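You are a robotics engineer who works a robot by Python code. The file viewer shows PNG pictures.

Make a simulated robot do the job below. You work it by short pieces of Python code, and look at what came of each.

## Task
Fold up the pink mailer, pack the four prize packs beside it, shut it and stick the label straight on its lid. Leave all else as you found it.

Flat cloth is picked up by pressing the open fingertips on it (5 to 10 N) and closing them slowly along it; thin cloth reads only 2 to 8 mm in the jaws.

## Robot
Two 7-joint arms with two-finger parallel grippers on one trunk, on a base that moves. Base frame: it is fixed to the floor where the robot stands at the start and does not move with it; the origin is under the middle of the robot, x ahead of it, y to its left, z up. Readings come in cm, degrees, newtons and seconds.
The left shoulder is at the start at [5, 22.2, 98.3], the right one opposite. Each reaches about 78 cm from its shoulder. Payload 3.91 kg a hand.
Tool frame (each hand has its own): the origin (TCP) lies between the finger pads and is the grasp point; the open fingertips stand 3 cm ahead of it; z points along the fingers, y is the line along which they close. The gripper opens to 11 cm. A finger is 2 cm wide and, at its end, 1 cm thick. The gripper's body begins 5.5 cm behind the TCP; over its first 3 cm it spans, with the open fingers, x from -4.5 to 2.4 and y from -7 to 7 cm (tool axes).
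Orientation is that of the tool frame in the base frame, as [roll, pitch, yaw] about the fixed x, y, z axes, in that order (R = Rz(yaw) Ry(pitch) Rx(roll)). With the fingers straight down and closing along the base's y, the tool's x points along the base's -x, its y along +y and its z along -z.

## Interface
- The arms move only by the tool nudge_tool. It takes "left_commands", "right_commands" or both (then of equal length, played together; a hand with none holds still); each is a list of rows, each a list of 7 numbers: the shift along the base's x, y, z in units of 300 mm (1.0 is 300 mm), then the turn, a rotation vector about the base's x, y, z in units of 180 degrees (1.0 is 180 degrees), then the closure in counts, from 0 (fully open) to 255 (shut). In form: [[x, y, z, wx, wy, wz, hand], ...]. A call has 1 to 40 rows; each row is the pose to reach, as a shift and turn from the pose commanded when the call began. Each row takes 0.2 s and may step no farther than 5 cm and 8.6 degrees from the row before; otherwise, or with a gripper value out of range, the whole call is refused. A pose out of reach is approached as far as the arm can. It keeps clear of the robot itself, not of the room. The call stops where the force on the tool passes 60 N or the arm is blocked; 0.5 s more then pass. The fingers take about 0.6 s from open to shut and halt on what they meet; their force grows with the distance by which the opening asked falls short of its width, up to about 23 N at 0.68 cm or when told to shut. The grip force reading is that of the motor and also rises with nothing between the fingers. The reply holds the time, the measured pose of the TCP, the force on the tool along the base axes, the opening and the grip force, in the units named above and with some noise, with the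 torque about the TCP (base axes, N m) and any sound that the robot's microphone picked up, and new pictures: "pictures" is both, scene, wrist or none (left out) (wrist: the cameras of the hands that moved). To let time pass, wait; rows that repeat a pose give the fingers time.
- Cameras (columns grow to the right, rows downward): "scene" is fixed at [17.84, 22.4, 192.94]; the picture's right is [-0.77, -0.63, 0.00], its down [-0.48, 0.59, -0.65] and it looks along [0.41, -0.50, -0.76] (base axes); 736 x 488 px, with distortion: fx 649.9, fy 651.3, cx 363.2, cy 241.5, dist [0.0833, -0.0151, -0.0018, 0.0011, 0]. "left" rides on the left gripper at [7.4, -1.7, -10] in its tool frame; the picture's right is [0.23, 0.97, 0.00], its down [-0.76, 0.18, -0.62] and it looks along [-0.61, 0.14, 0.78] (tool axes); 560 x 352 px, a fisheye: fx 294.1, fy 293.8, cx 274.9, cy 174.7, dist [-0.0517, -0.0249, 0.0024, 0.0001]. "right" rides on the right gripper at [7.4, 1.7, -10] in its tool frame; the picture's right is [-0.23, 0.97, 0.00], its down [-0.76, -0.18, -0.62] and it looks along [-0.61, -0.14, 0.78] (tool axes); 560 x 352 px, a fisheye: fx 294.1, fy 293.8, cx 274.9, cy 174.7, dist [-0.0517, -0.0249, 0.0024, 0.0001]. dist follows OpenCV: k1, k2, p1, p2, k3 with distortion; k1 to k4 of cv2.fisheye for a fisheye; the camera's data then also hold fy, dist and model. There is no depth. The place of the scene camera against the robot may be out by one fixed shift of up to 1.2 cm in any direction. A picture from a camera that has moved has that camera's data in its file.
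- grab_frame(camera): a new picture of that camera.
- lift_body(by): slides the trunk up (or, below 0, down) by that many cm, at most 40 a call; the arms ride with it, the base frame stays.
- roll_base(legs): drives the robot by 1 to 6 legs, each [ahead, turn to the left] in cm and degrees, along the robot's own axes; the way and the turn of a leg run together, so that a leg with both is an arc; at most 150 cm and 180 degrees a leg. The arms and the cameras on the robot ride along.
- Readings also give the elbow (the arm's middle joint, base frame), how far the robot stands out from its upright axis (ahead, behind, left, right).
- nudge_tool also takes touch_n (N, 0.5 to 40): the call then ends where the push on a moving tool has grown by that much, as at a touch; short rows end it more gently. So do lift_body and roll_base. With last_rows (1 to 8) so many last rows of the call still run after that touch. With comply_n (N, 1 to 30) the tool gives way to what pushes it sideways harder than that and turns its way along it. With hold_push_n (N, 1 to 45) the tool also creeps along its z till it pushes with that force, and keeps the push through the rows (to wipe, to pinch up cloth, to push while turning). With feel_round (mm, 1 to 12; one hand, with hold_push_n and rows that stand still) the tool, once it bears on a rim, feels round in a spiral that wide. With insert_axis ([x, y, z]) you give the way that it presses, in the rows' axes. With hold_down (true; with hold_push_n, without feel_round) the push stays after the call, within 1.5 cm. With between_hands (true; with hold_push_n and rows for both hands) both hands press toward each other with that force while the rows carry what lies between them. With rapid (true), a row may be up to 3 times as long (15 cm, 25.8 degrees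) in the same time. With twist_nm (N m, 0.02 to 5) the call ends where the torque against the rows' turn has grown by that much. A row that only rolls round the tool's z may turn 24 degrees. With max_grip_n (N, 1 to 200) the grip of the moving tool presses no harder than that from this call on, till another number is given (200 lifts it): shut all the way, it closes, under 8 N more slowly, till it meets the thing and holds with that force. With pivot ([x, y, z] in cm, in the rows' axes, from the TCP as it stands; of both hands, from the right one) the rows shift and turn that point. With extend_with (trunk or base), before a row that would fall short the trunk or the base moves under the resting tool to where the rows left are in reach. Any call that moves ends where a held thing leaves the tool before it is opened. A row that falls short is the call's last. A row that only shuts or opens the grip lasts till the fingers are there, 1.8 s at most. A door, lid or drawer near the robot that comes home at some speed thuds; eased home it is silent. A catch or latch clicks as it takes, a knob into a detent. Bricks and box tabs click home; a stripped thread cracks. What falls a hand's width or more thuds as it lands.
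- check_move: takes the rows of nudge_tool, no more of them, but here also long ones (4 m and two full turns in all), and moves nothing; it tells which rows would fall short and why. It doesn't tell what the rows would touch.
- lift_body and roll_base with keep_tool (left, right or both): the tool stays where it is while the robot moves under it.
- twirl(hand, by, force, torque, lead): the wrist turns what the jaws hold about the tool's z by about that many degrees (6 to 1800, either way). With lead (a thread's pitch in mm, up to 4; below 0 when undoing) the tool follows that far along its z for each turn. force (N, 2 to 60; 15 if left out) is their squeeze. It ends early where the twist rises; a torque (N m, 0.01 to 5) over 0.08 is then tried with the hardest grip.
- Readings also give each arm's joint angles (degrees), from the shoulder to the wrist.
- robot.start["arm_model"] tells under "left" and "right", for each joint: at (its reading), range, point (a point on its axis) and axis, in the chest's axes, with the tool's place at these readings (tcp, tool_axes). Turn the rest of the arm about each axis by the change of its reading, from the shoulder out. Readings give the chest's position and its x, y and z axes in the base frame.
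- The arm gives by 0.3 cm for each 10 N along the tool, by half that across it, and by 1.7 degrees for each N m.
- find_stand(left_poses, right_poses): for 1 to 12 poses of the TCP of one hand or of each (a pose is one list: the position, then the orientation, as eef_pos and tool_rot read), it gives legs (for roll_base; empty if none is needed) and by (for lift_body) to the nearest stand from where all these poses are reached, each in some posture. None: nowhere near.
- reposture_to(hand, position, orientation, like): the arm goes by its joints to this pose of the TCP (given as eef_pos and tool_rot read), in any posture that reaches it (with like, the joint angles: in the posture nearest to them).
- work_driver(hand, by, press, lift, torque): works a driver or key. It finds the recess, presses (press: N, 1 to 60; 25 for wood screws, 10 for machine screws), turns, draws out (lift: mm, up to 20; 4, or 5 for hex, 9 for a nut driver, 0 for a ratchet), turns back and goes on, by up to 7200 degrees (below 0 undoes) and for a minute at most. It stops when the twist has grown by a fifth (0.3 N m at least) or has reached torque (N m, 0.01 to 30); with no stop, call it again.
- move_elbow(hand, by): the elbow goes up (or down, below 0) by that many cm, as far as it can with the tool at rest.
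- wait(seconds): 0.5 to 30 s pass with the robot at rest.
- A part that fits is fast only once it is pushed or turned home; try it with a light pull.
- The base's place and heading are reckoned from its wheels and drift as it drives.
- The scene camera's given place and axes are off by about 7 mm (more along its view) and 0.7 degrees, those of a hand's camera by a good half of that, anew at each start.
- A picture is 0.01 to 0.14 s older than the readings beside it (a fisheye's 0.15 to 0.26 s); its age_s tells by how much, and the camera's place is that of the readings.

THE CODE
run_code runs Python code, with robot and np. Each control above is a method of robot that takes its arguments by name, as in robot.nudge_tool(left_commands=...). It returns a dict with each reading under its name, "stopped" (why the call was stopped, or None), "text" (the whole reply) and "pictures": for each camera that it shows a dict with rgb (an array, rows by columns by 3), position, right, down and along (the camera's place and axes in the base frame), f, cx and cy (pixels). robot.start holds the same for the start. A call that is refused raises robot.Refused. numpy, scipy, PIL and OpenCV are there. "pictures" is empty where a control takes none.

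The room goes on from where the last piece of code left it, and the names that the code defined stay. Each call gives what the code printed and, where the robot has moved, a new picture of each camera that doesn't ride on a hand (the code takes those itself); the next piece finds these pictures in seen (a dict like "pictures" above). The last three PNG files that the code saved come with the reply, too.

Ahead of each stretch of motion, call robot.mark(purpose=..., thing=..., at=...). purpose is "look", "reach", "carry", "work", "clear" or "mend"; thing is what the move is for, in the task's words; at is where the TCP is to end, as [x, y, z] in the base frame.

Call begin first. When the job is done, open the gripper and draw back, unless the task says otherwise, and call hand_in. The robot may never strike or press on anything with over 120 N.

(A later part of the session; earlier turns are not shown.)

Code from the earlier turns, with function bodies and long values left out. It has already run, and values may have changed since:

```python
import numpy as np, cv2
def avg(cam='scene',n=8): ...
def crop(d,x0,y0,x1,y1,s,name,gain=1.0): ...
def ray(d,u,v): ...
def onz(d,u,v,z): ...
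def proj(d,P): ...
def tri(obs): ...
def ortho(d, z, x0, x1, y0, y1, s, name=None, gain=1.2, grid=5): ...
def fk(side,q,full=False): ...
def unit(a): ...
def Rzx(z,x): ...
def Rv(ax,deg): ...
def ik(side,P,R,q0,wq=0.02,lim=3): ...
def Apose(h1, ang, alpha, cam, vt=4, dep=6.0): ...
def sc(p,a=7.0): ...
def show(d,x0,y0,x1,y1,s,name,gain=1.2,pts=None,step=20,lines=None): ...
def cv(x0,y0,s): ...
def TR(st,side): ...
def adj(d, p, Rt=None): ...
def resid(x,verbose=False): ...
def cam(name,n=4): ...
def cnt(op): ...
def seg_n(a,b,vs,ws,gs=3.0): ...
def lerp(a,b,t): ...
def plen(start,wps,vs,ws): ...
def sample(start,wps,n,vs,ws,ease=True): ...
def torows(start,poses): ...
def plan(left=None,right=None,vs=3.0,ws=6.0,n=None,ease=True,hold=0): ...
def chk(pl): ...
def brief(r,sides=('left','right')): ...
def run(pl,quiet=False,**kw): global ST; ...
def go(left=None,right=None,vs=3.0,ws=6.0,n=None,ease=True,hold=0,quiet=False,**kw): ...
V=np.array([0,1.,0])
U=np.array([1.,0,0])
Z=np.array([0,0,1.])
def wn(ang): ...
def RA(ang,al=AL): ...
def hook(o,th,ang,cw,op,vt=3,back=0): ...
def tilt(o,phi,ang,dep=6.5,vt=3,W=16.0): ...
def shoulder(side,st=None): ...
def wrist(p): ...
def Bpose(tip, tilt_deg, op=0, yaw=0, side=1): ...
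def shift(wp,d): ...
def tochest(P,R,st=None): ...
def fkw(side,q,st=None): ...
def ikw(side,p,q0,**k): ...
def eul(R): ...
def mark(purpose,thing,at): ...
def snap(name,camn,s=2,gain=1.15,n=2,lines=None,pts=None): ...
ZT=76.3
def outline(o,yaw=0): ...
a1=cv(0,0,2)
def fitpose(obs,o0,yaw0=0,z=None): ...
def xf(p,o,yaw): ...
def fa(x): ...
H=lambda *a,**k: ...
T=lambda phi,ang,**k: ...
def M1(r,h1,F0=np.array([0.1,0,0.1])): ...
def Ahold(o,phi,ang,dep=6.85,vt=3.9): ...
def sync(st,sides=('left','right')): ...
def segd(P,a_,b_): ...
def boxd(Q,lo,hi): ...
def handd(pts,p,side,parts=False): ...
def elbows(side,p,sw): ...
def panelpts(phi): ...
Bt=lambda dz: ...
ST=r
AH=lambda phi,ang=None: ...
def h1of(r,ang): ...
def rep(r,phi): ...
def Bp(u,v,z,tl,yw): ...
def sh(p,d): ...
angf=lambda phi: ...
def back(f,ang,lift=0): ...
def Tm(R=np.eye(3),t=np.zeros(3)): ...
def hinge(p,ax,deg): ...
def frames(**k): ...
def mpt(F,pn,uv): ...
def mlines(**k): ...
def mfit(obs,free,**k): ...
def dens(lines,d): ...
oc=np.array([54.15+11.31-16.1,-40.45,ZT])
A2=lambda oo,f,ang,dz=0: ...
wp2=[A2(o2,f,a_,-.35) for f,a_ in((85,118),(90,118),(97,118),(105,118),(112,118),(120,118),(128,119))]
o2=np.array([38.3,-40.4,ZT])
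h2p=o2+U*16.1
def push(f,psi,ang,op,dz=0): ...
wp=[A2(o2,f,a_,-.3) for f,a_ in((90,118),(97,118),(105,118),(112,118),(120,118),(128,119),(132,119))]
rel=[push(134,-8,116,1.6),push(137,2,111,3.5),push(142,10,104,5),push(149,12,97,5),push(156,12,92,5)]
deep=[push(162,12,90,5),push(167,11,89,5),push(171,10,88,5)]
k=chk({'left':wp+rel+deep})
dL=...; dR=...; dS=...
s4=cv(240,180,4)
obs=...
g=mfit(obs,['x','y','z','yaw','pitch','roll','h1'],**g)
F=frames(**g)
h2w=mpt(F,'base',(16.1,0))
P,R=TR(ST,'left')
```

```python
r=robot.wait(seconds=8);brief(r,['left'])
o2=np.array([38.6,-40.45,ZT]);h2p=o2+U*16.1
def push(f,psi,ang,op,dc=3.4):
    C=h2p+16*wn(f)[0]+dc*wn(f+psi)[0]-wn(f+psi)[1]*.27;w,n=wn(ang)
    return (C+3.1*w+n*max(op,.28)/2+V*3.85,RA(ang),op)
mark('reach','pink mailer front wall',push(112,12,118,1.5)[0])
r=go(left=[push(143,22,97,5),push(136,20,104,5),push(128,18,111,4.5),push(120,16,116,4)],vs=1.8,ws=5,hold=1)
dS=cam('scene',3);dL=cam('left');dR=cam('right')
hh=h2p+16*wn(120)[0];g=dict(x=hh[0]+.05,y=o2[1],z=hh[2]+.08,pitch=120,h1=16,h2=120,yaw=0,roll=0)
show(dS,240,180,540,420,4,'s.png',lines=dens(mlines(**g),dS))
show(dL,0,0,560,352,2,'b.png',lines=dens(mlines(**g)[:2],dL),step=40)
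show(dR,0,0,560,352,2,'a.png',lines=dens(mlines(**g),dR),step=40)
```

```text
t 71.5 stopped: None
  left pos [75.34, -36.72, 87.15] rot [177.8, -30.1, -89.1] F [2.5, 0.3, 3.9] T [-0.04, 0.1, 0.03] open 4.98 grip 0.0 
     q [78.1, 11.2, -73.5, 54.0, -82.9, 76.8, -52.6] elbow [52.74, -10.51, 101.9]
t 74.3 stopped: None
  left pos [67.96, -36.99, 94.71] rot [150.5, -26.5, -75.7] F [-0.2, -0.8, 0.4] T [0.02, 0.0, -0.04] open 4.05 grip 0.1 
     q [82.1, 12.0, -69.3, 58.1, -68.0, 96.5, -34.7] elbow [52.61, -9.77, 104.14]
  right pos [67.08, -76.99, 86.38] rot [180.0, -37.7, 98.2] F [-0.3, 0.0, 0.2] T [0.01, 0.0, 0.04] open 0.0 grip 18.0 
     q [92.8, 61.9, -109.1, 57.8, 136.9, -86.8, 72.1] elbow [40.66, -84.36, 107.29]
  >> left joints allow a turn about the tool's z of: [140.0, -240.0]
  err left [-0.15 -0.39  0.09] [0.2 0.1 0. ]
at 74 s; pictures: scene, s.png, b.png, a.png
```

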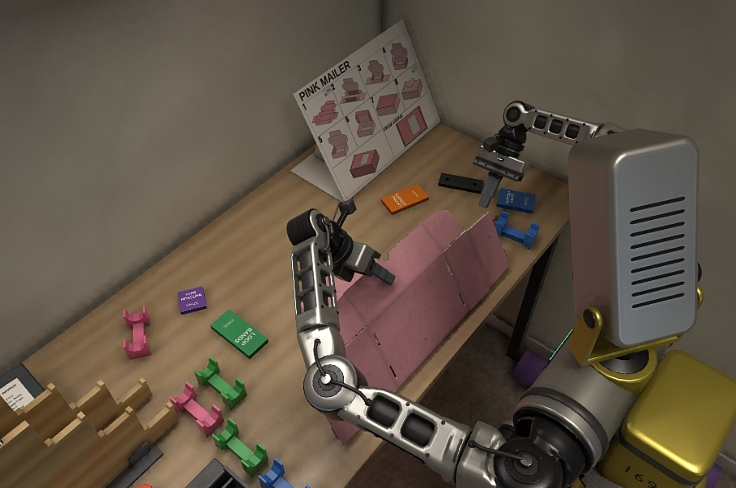

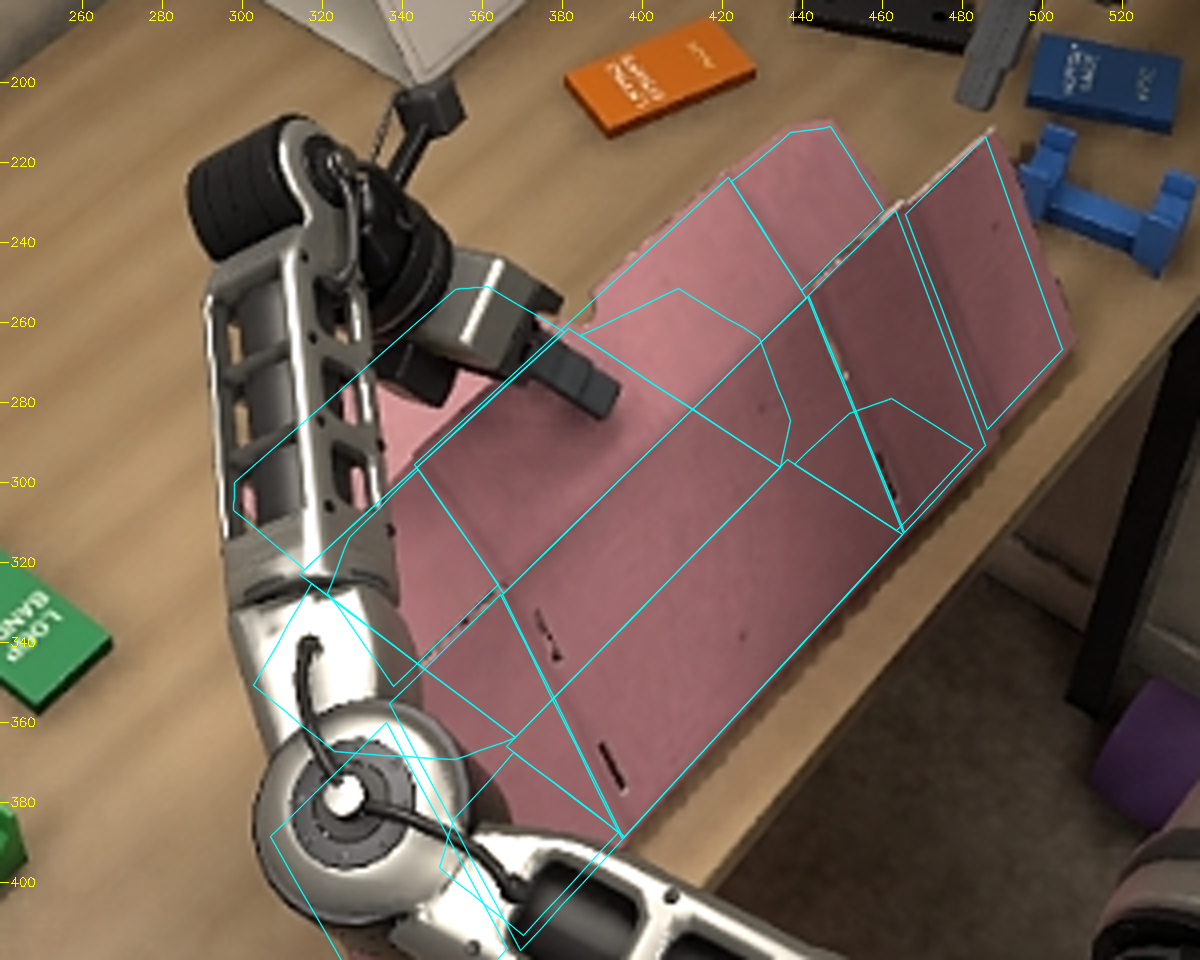

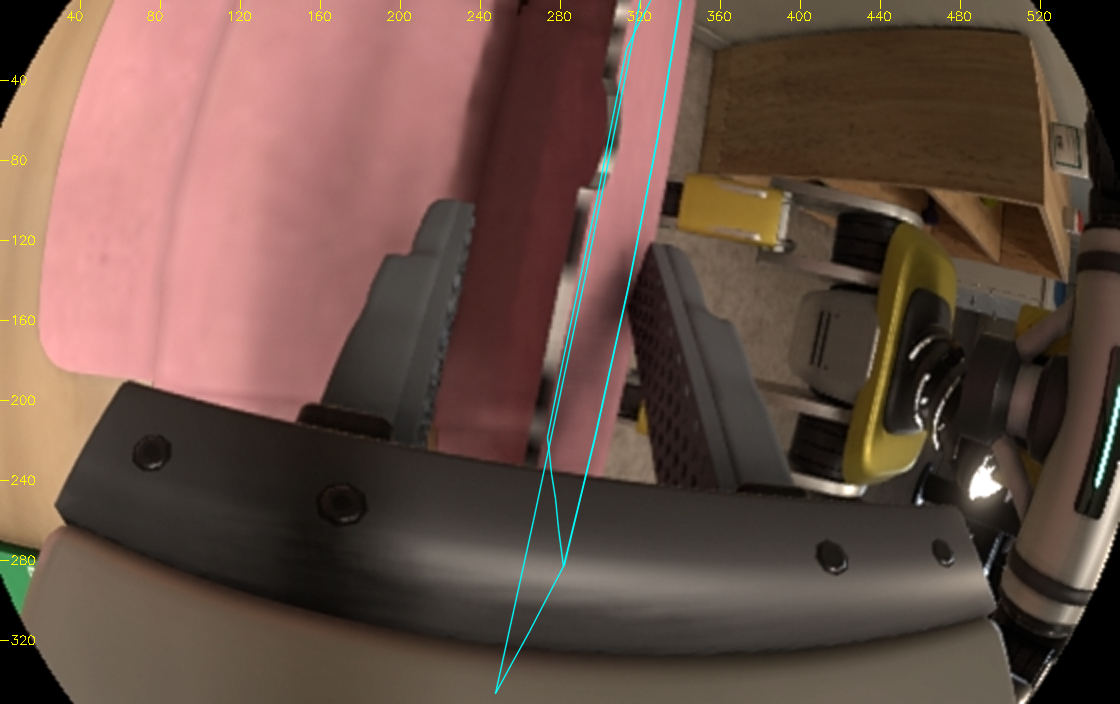

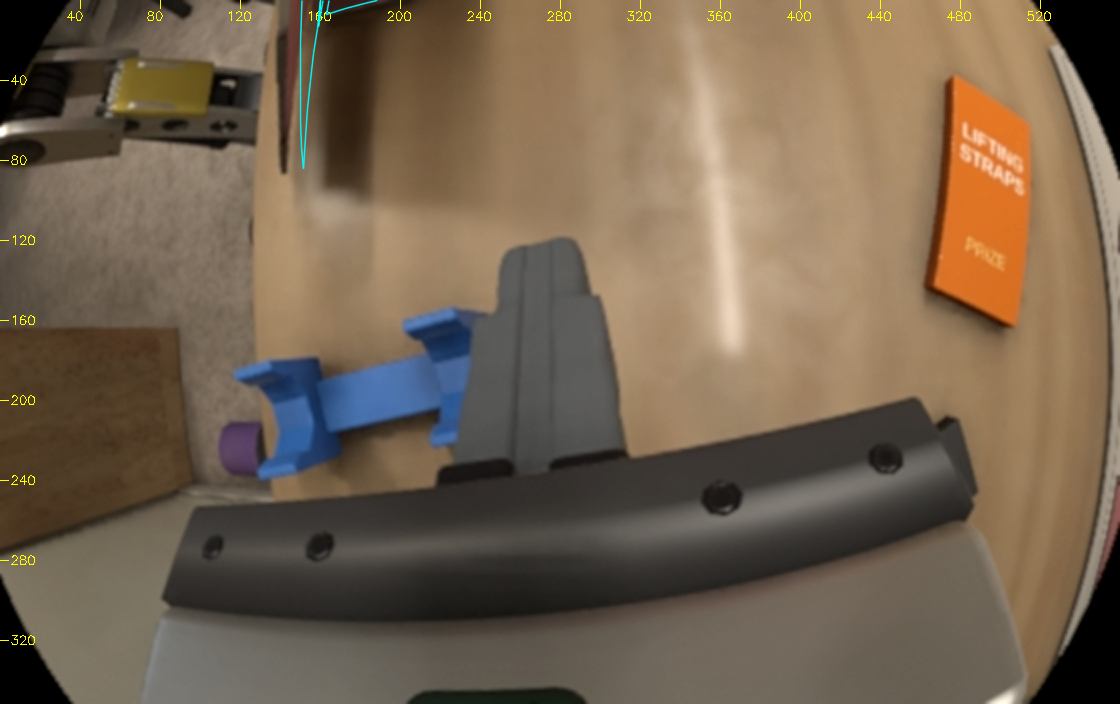

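```python
obs=[(dS,'inR',(.7,-28.35,-.28),s4(995,130)),(dS,'inR',(15.4,-28.35,-.28),s4(1078,343)),(dS,'base',(12.27,11.67,-.28),s4(613,767)),(dS,'eFR',(-5.85,-19.45,-.14),s4(832,120)),(dR,'inR',(15.4,-28.35,-.14),a1(284,172)),(dL,'front',(-7.6,1.07,-.14),a1(586,189))]
g=mfit(obs,['x','y','z','yaw','pitch','h1'],**g)
F=frames(**g);h2w=mpt(F,'base',(16.1,0));print('h2 at',h2w.round(2))
```

```text
{'x': 62.6, 'y': -40.6, 'z': 90.8, 'yaw': -0.0, 'pitch': 121.1, 'h1': 21.5} res [0.2, -0.3, -0.5, 0.3, 0.3, 0.9, -0.5, 0.3, -0.0, -0.6, 0.1, -0.4]
h2 at [ 54.27 -40.65  76.98]
at 74 s; pictures: none, as the robot has not moved
```

```python
o2=np.array([38.17,-40.55,ZT+.55]);h2p=o2+U*16.1
p1=push(117,12,118,2.4,3.7);p2=A2(o2,113,118);p2=(p2[0],p2[1],0.6)
r=go(left=[p1,p2,(p2[0],p2[1],0)],n=5,hold=2,quiet=True)
print(r['left_opening'],r['left_gripper_force'],r['left_wrist_force'])
dL=snap('b.png','left')
o1=np.array([38.17,-40.55,ZT]);oF=np.array([53.0,-39.6,ZT])
def back(f,ang,lift=0):
    t=np.clip((110-f)/95,0,1);return sh(Ahold(o1+(oF-o1)*t,f,ang,vt=3.85),[0,0,lift])
if r['left_opening']>0.15 and r['left_opening']<0.5:
    mark('work','pink mailer back wall',back(0,90)[0])
    r=go(left=[back(105,112,.6),back(95,105,.6),back(85,99,.4),back(75,95,.2),back(65,92,.1),back(55,90),back(45,90)],vs=2.2,hold=1)
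    dS=cam('scene',3);h=h1of(ST,90)
    g=dict(x=h[0]-.07,y=h[1]-3.85,z=h[2]+.07,pitch=45,h1=45,h2=45)
    show(dS,240,180,540,420,4,'s.png',lines=dens(mlines(**g),dS))
```

```text
0.24 23.0 [0.8, 0.4, 1.4]
t 77.7 stopped: None
  left pos [52.46, -36.15, 96.13] rot [180.0, -29.4, -89.6] F [-8.9, -4.6, 36.6] T [1.15, 0.49, 0.19] open 0.33 grip 23.3 
     q [81.0, 34.0, -70.4, 122.4, -86.6, 76.9, -3.4] elbow [48.61, 0.62, 104.26]
  right pos [66.91, -77.03, 86.19] rot [179.8, -37.7, 98.3] F [-0.3, 0.5, 0.0] T [-0.02, 0.01, 0.0] open 0.0 grip 18.4 
     q [92.3, 61.7, -109.2, 57.4, 137.1, -86.5, 71.7] elbow [40.56, -84.39, 107.84]
  >> left joints allow a turn about the tool's z of: [160.0, -170.0]
  err left [-0.51 -0.1   1.67] [0.6 0.  0.4]
at 78 s; pictures: scene, b.png, s.png
```

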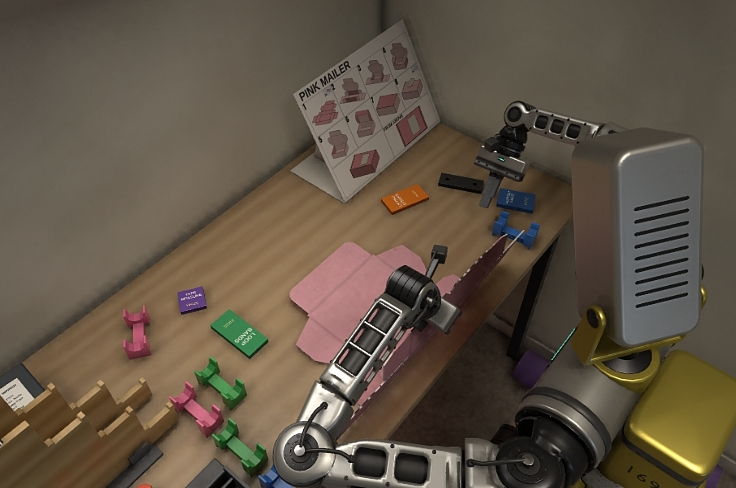

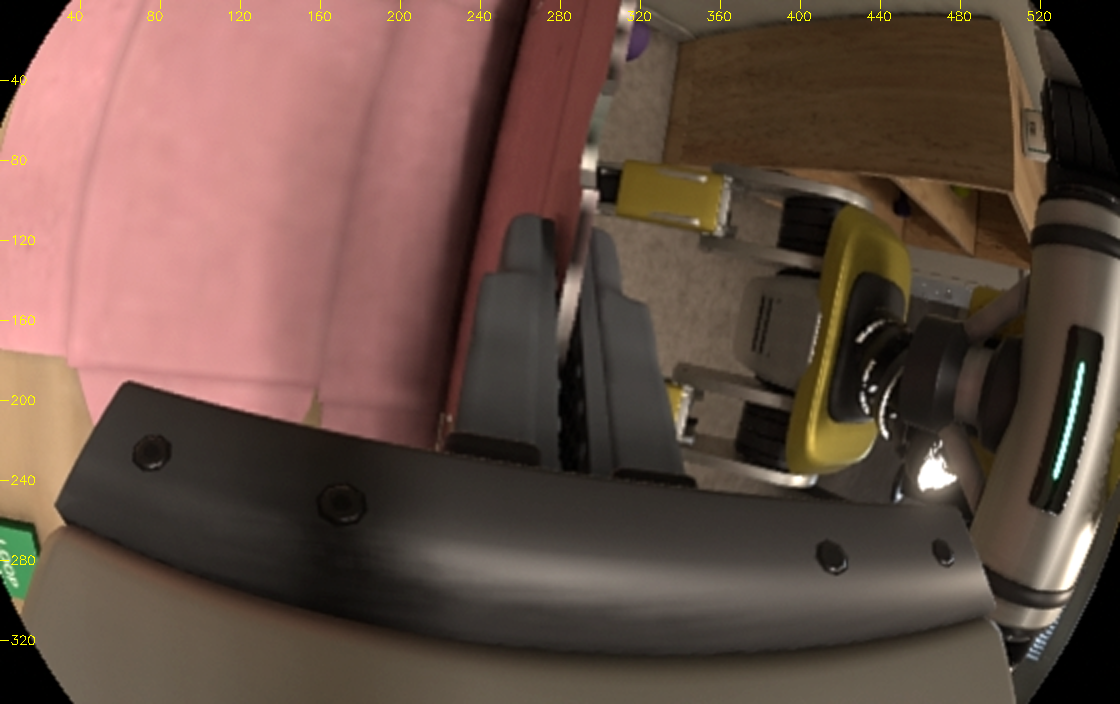

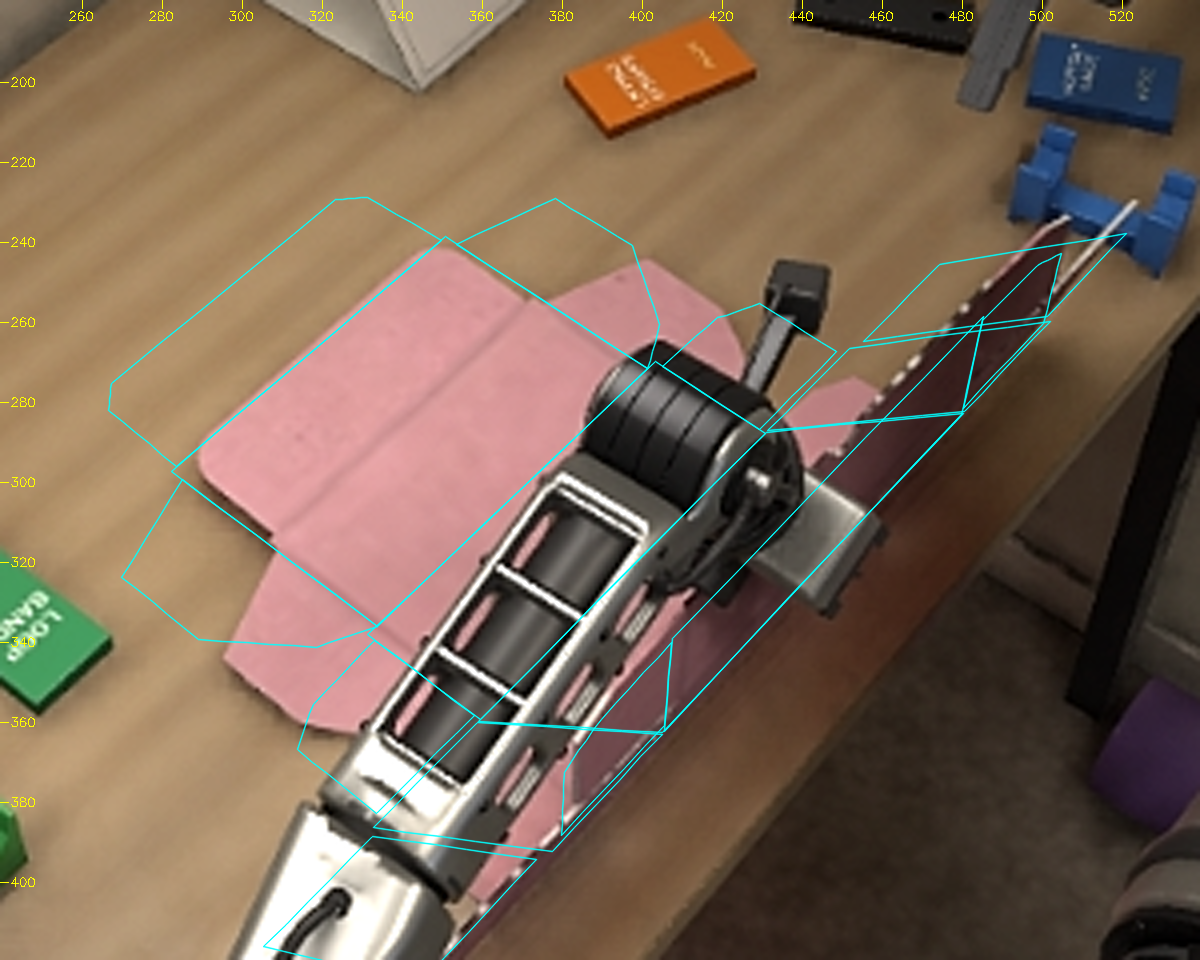

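```python
dL=snap('b.png','left');dR=snap('a.png','right')
obs=[(dS,'inR',(.7,-28.35,-.14),s4(1135,202)),(dS,'eFR',(-5.85,-19.45,-.14),s4(1068,216)),(dS,'dR',(36.3,-18),s4(648,259)),(dS,'dL',(36.3,18),s4(223,659)),(dS,'lid',(39.3,11),s4(275,541)),(dS,'lid',(39.3,-11),s4(528,299)),(dS,'eBR',(22,-19.45),s4(858,376))]
g=mfit(obs,['x','y','z','yaw','pitch','h1','h2','h3'],**{**g,'pitch':70,'h1':20,'h2':70,'z':91})
F=frames(**g);print('h2 at',mpt(F,'base',(16.1,0)).round(2),'h3',mpt(F,'lid',(23.9,0)).round(2),'h4',mpt(F,'lid',(39.3,0)).round(2))
P,R=TR(ST,'left');print('TCP in front frame',(np.linalg.inv(F['front'])@np.r_[P,1]).round(2))
show(dS,240,180,540,420,4,'s.png',lines=dens(mlines(**g),dS))
```

```text
{'x': 52.5, 'y': -40.3, 'z': 91.7, 'yaw': 1.0, 'pitch': 75.5, 'h1': 14.9, 'h2': 82.2, 'h3': -2.4} res [0.0, -0.0, -0.0, 0.0, -0.6, -0.3, 0.1, 0.1, -0.4, -0.1, 0.9, 0.3, -0.1, 0.0]
h2 at [ 56.58 -40.27  76.1 ] h3 [ 64.32 -40.13  77.01] h4 [ 79.68 -39.85  78.14]
TCP in front frame [-4.44  4.2  -0.07  1.  ]
at 78 s; pictures: b.png, a.png, s.png
```

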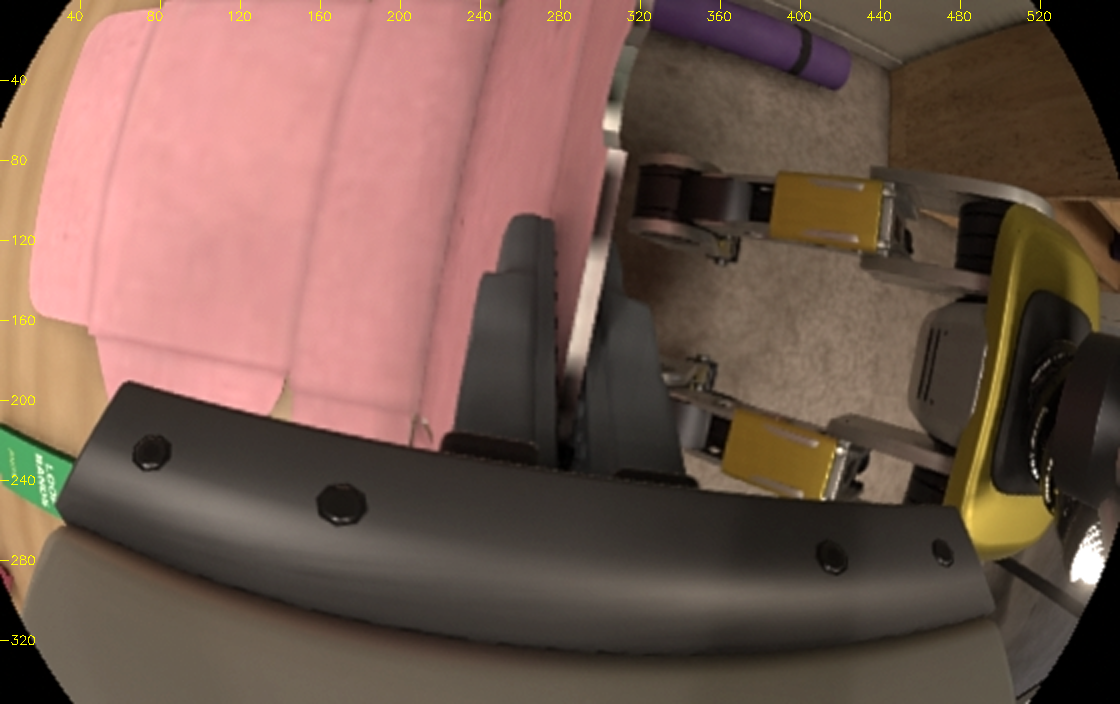

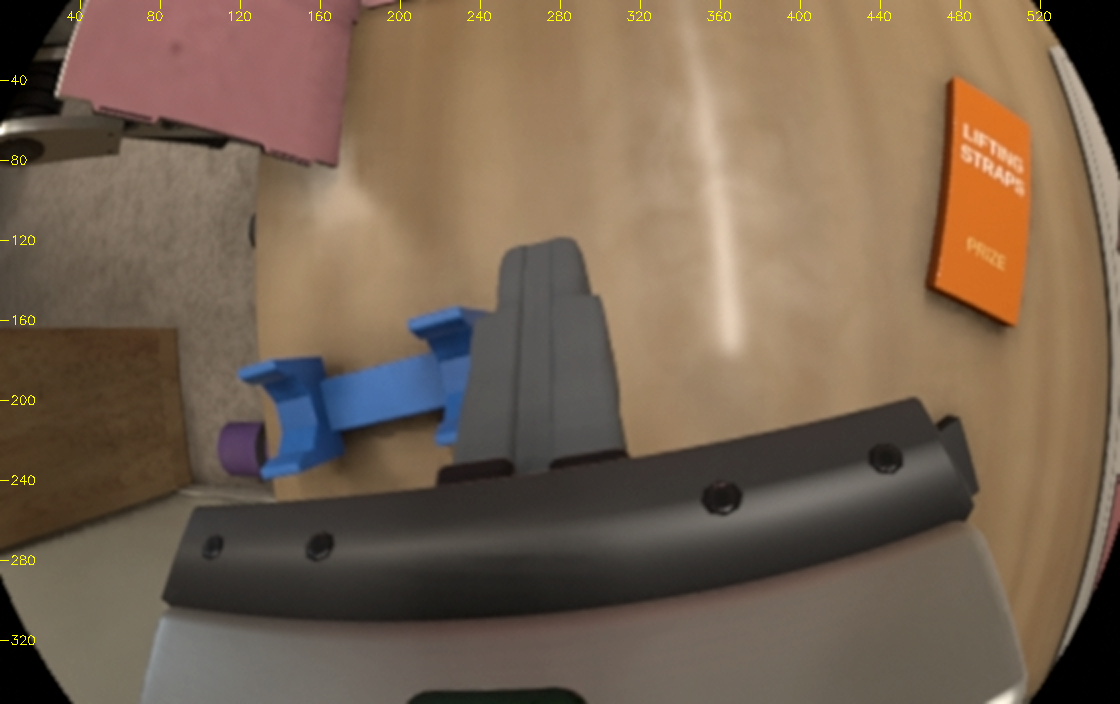

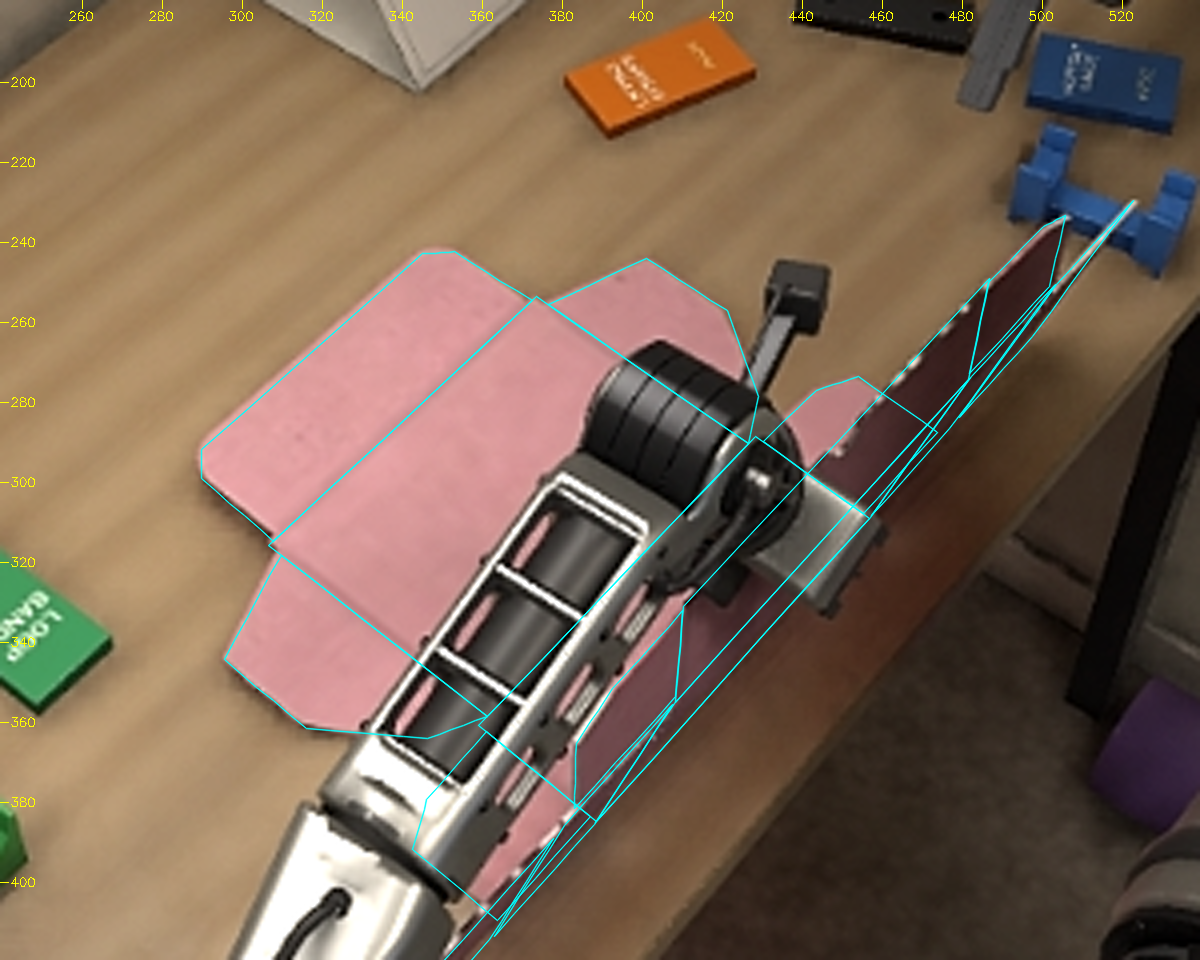

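```python
DEP=4.55;VT=4.2
o1=np.array([40.5,-40.3,ZT]);oF=np.array([53.0,-39.8,ZT])
def back(f,ang=90,lift=0):
    t=np.clip((62-f)/55,0,1);return sh(Ahold(o1+(oF-o1)*t,f,ang,dep=DEP,vt=VT),[0,0,lift])
wp=[back(75,90,.1),back(68,90,.3),back(60,90,.3),back(50,90,.2),back(40,90,.1),back(28),back(15)]
mark('work','pink mailer back wall',back(0)[0])
k=chk({'left':wp+[back(0)]})
if 'every row' in k['text']:
    r=go(left=wp,vs=1.8,hold=1)
    dS=cam('scene',3);P,R=TR(ST,'left');h=P-Z*DEP+U*.13
    g=dict(x=h[0]-.1,y=h[1]-VT,z=h[2]+.03,pitch=15,h1=75,h2=85,h3=0,yaw=0)
    show(dS,240,140,540,420,4,'s.png',lines=dens(mlines(**g),dS))
    dL=snap('b.png','left');dR=snap('a.png','right')
```

```text
every row is in reach
t 80.0 stopped: None
  left pos [51.64, -35.77, 84.96] rot [-179.8, -29.6, -90.3] F [-0.9, -0.7, 1.6] T [0.25, -0.19, -0.04] open 0.29 grip 23.3 
     q [67.7, 37.1, -79.8, 124.4, -103.2, 67.4, -7.2] elbow [46.52, 1.48, 98.66]
  right pos [67.14, -77.04, 86.23] rot [179.9, -37.7, 98.2] F [-0.2, 0.0, 0.9] T [-0.04, 0.0, -0.03] open 0.0 grip 17.7 
     q [92.5, 61.7, -109.1, 57.5, 137.0, -86.6, 71.8] elbow [40.71, -84.41, 107.82]
  >> left joints allow a turn about the tool's z of: [160.0, -200.0]
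  err left [-0.06 -0.1  -0.03] [ 0.4 -0.2 -0.2]
at 80 s; pictures: scene, s.png, b.png, a.png
```

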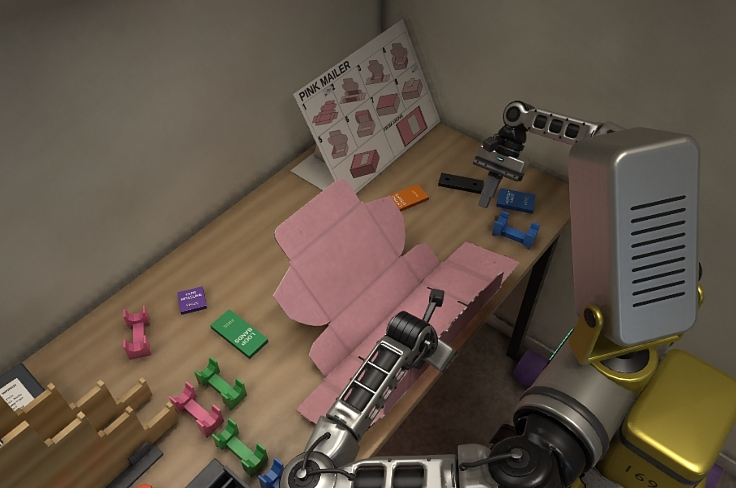

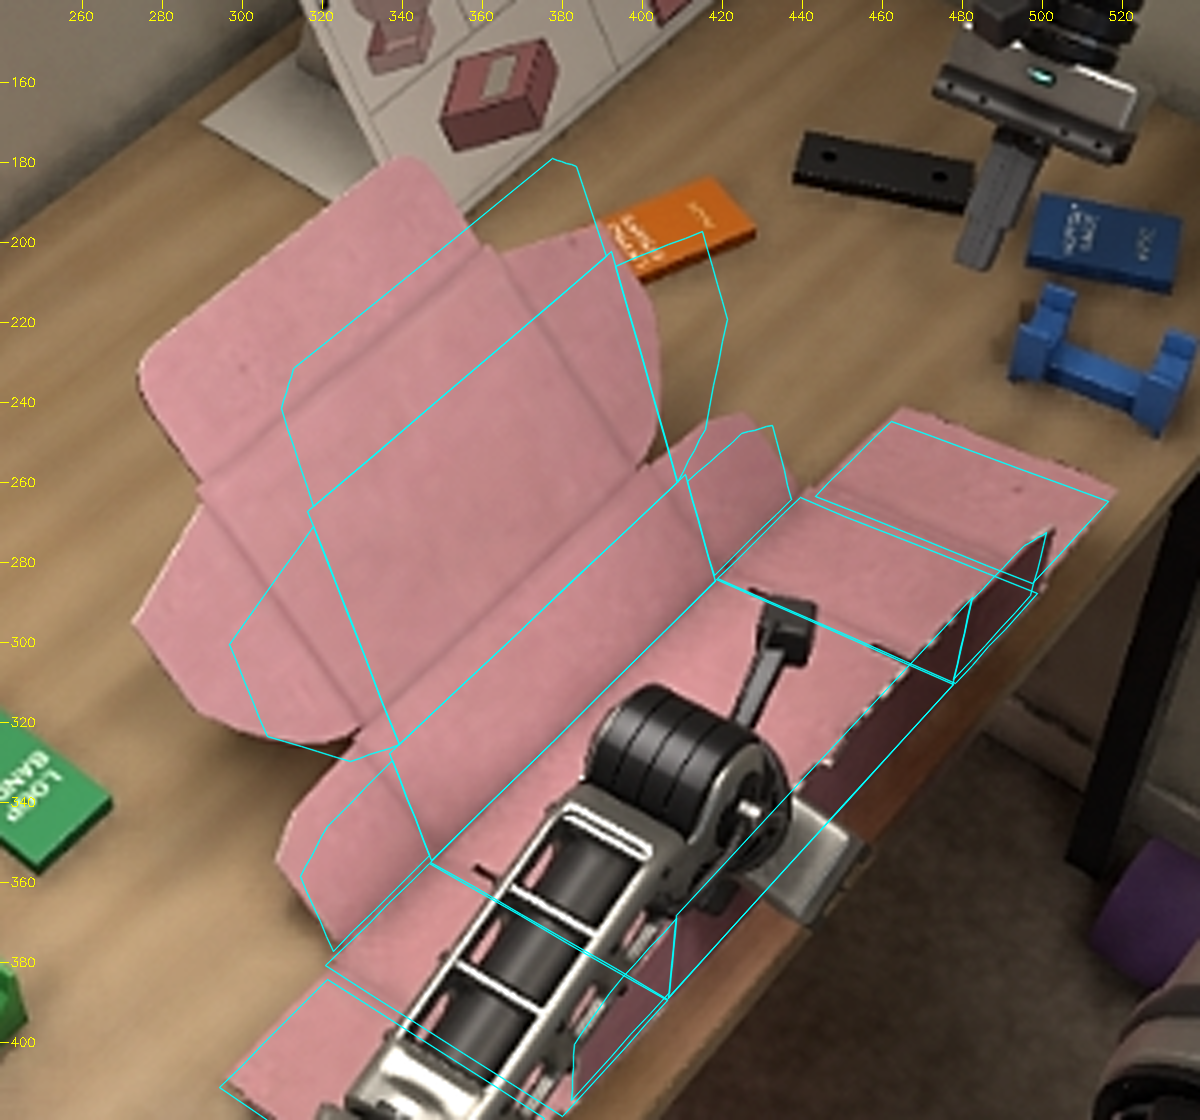

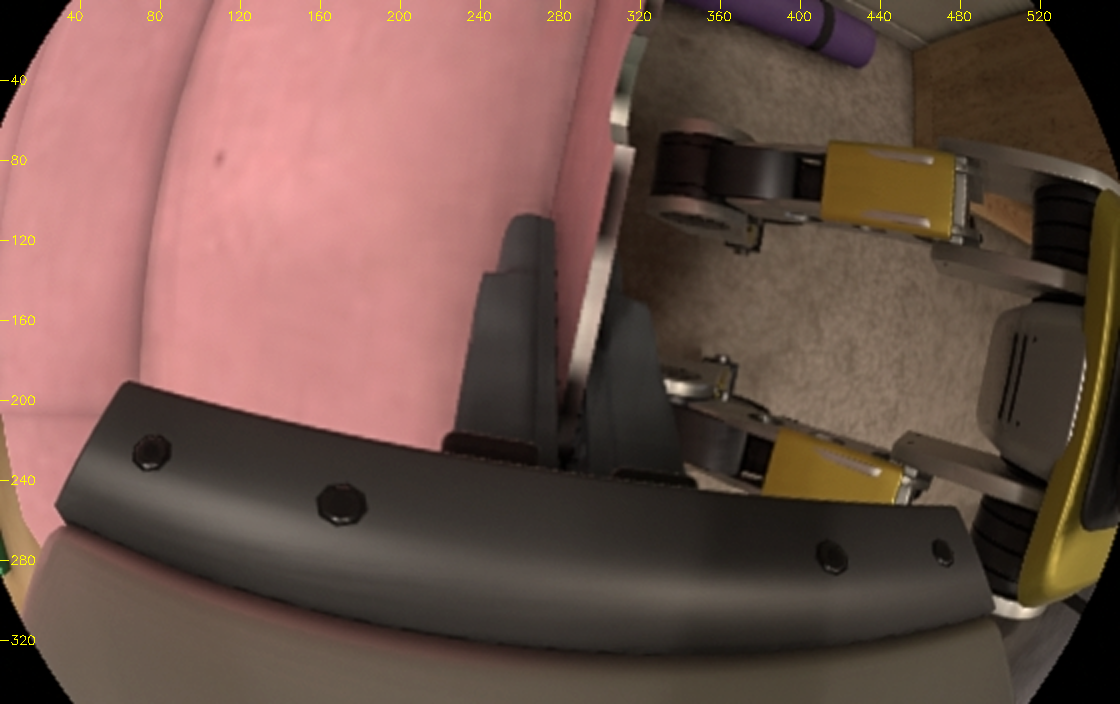

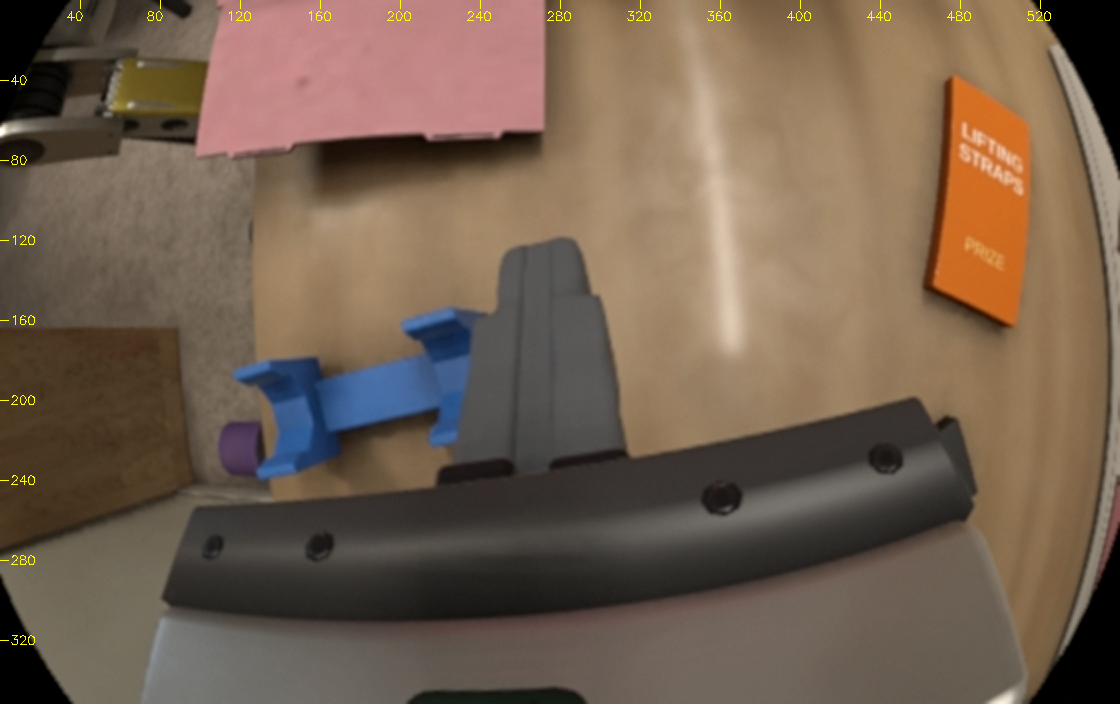

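```python
s4=cv(240,140,4)
obs=[(dS,'inR',(.7,-28.35),s4(1116,491)),(dS,'inR',(15.4,-28.35),s4(903,407)),(dS,'eFR',(-5.85,-19.45,-.14),s4(1054,531)),(dS,'dL',(36.3,18),s4(133,623)),(dS,'lid',(39.3,11),s4(202,484)),(dS,'lid',(39.3,-11),s4(484,247)),(dS,'eBR',(22,-19.45),s4(746,413)),(dS,'eBL',(22,19.45),s4(277,858)),(dS,'lid',(23.9,-11.4),s4(641,468)),(dS,'lid',(23.9,11.4),s4(358,728)),
(dR,'inR',(.7,-28.35),a1(196,154)),(dR,'inR',(15.4,-28.35),a1(543,129)),(dL,'base',(12.52,1.33),a1(219,157)),(dS,'base',(16.17,-12.07),s4(716,577))]
g=mfit(obs,['x','y','z','yaw','pitch','roll','h1','h2','h3'],**{**g,'h2':62})
F=frames(**g);print('h2 ends',mpt(F,'base',(16.1,12)).round(2),mpt(F,'base',(16.1,-12)).round(2),mpt(F,'inL',(15.4,28.3)).round(2))
P,R=TR(ST,'left');print('TCP in front frame',(np.linalg.inv(F['front'])@np.r_[P,1]).round(2))
```

```text
{'x': 51.5, 'y': -40.2, 'z': 80.5, 'yaw': -0.9, 'pitch': 14.8, 'roll': -1.5, 'h1': 75.8, 'h2': 57.7, 'h3': 2.6} res [0.7, 0.7, -0.2, 0.9, 0.3, -0.4, -0.1, -0.3, -0.6, 1.2, 0.9, 0.3, 0.2, 0.4, -0.8, 1.4, -0.2, 0.7, 0.9, 0.9, 0.0, 1.0, -0.0, -0.4, -2.1, -0.6, 1.6, -0.9]
h2 ends [ 67.2  -28.43  76.1 ] [ 66.98 -52.42  76.69] [ 66.67 -12.12  75.87]
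TCP in front frame [-4.5   4.31 -0.06  1.  ]
at 80 s; pictures: none, as the robot has not moved
```

```python
ROLL=1.3
def Ah(oo,ang,f=0,yaw=0):
    p=Ahold(oo,f,ang,dep=DEP,vt=VT);R=Rv(U,ROLL);c0=p[0]
    w,n=wn(ang)
    return (p[0],Rv(n,ROLL)@p[1],0)
oF=np.array([53.0,-39.9,ZT])
r=go(left=[Ah(oF,90,7),sh(Ah(oF,90),[0,0,-.1])],vs=1.2,hold=1)
frames_=[]
def lidtip(d):
    im=d['rgb'].astype(int);m=(im[...,0]-im[...,1]>35)&(im[...,2]-im[...,1]>-8)&(im[...,0]>110)
    m[:150]=0;m[:,:255]=0;m[340:]=0;m[:,440:]=0
    n,lab,st,_=cv2.connectedComponentsWithStats(m.astype(np.uint8));i=1+np.argmax(st[1:,4]);ys,xs=np.nonzero(lab==i);return xs.min(),ys.min()
for i in range(4):
    d=cam('scene',2);frames_.append(d);print(ST['t'],lidtip(d),'M1',M1(ST,oF+U*.1))
    if i<3: ST=robot.wait(seconds=[2,4,8][i])
dS=frames_[-1]
g=dict(x=53,y=-39.9,z=ZT,pitch=0,h1=90,h2=60,h3=2,yaw=0,roll=0)
show(dS,240,140,540,420,4,'s.png',lines=dens(mlines(**g),dS))
show(frames_[0],240,140,540,420,4,'s2.png',lines=dens(mlines(**g),dS))
```

```text
t 81.1 stopped: None
  left pos [52.86, -36.05, 80.88] rot [-179.6, -28.5, -90.2] F [-0.5, 0.4, 1.5] T [0.2, -0.24, 0.0] open 0.29 grip 22.7 
     q [64.1, 35.6, -82.9, 119.0, -107.5, 64.7, -10.8] elbow [46.02, 1.57, 96.97]
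  right pos [67.15, -77.04, 86.22] rot [179.9, -37.7, 98.2] F [0.0, -0.2, -0.1] T [0.0, 0.0, -0.01] open 0.0 grip 17.8 
     q [92.5, 61.7, -109.1, 57.5, 137.0, -86.6, 71.8] elbow [40.71, -84.41, 107.82]
  >> left joints allow a turn about the tool's z of: [160.0, -210.0]
  err left [-0.11 -0.35  0.13] [ 0.2 -0.4 -0. ]
81.1 (np.int64(282), np.int64(172)) M1 [ 0.236 -0.264  0.022]
83.1 (np.int64(282), np.int64(173)) M1 [ 0.245 -0.218 -0.041]
87.1 (np.int64(282), np.int64(172)) M1 [ 0.25  -0.163  0.014]
95.1 (np.int64(282), np.int64(173)) M1 [ 0.179 -0.176  0.006]
at 95 s; pictures: scene, s.png, s2.png
```

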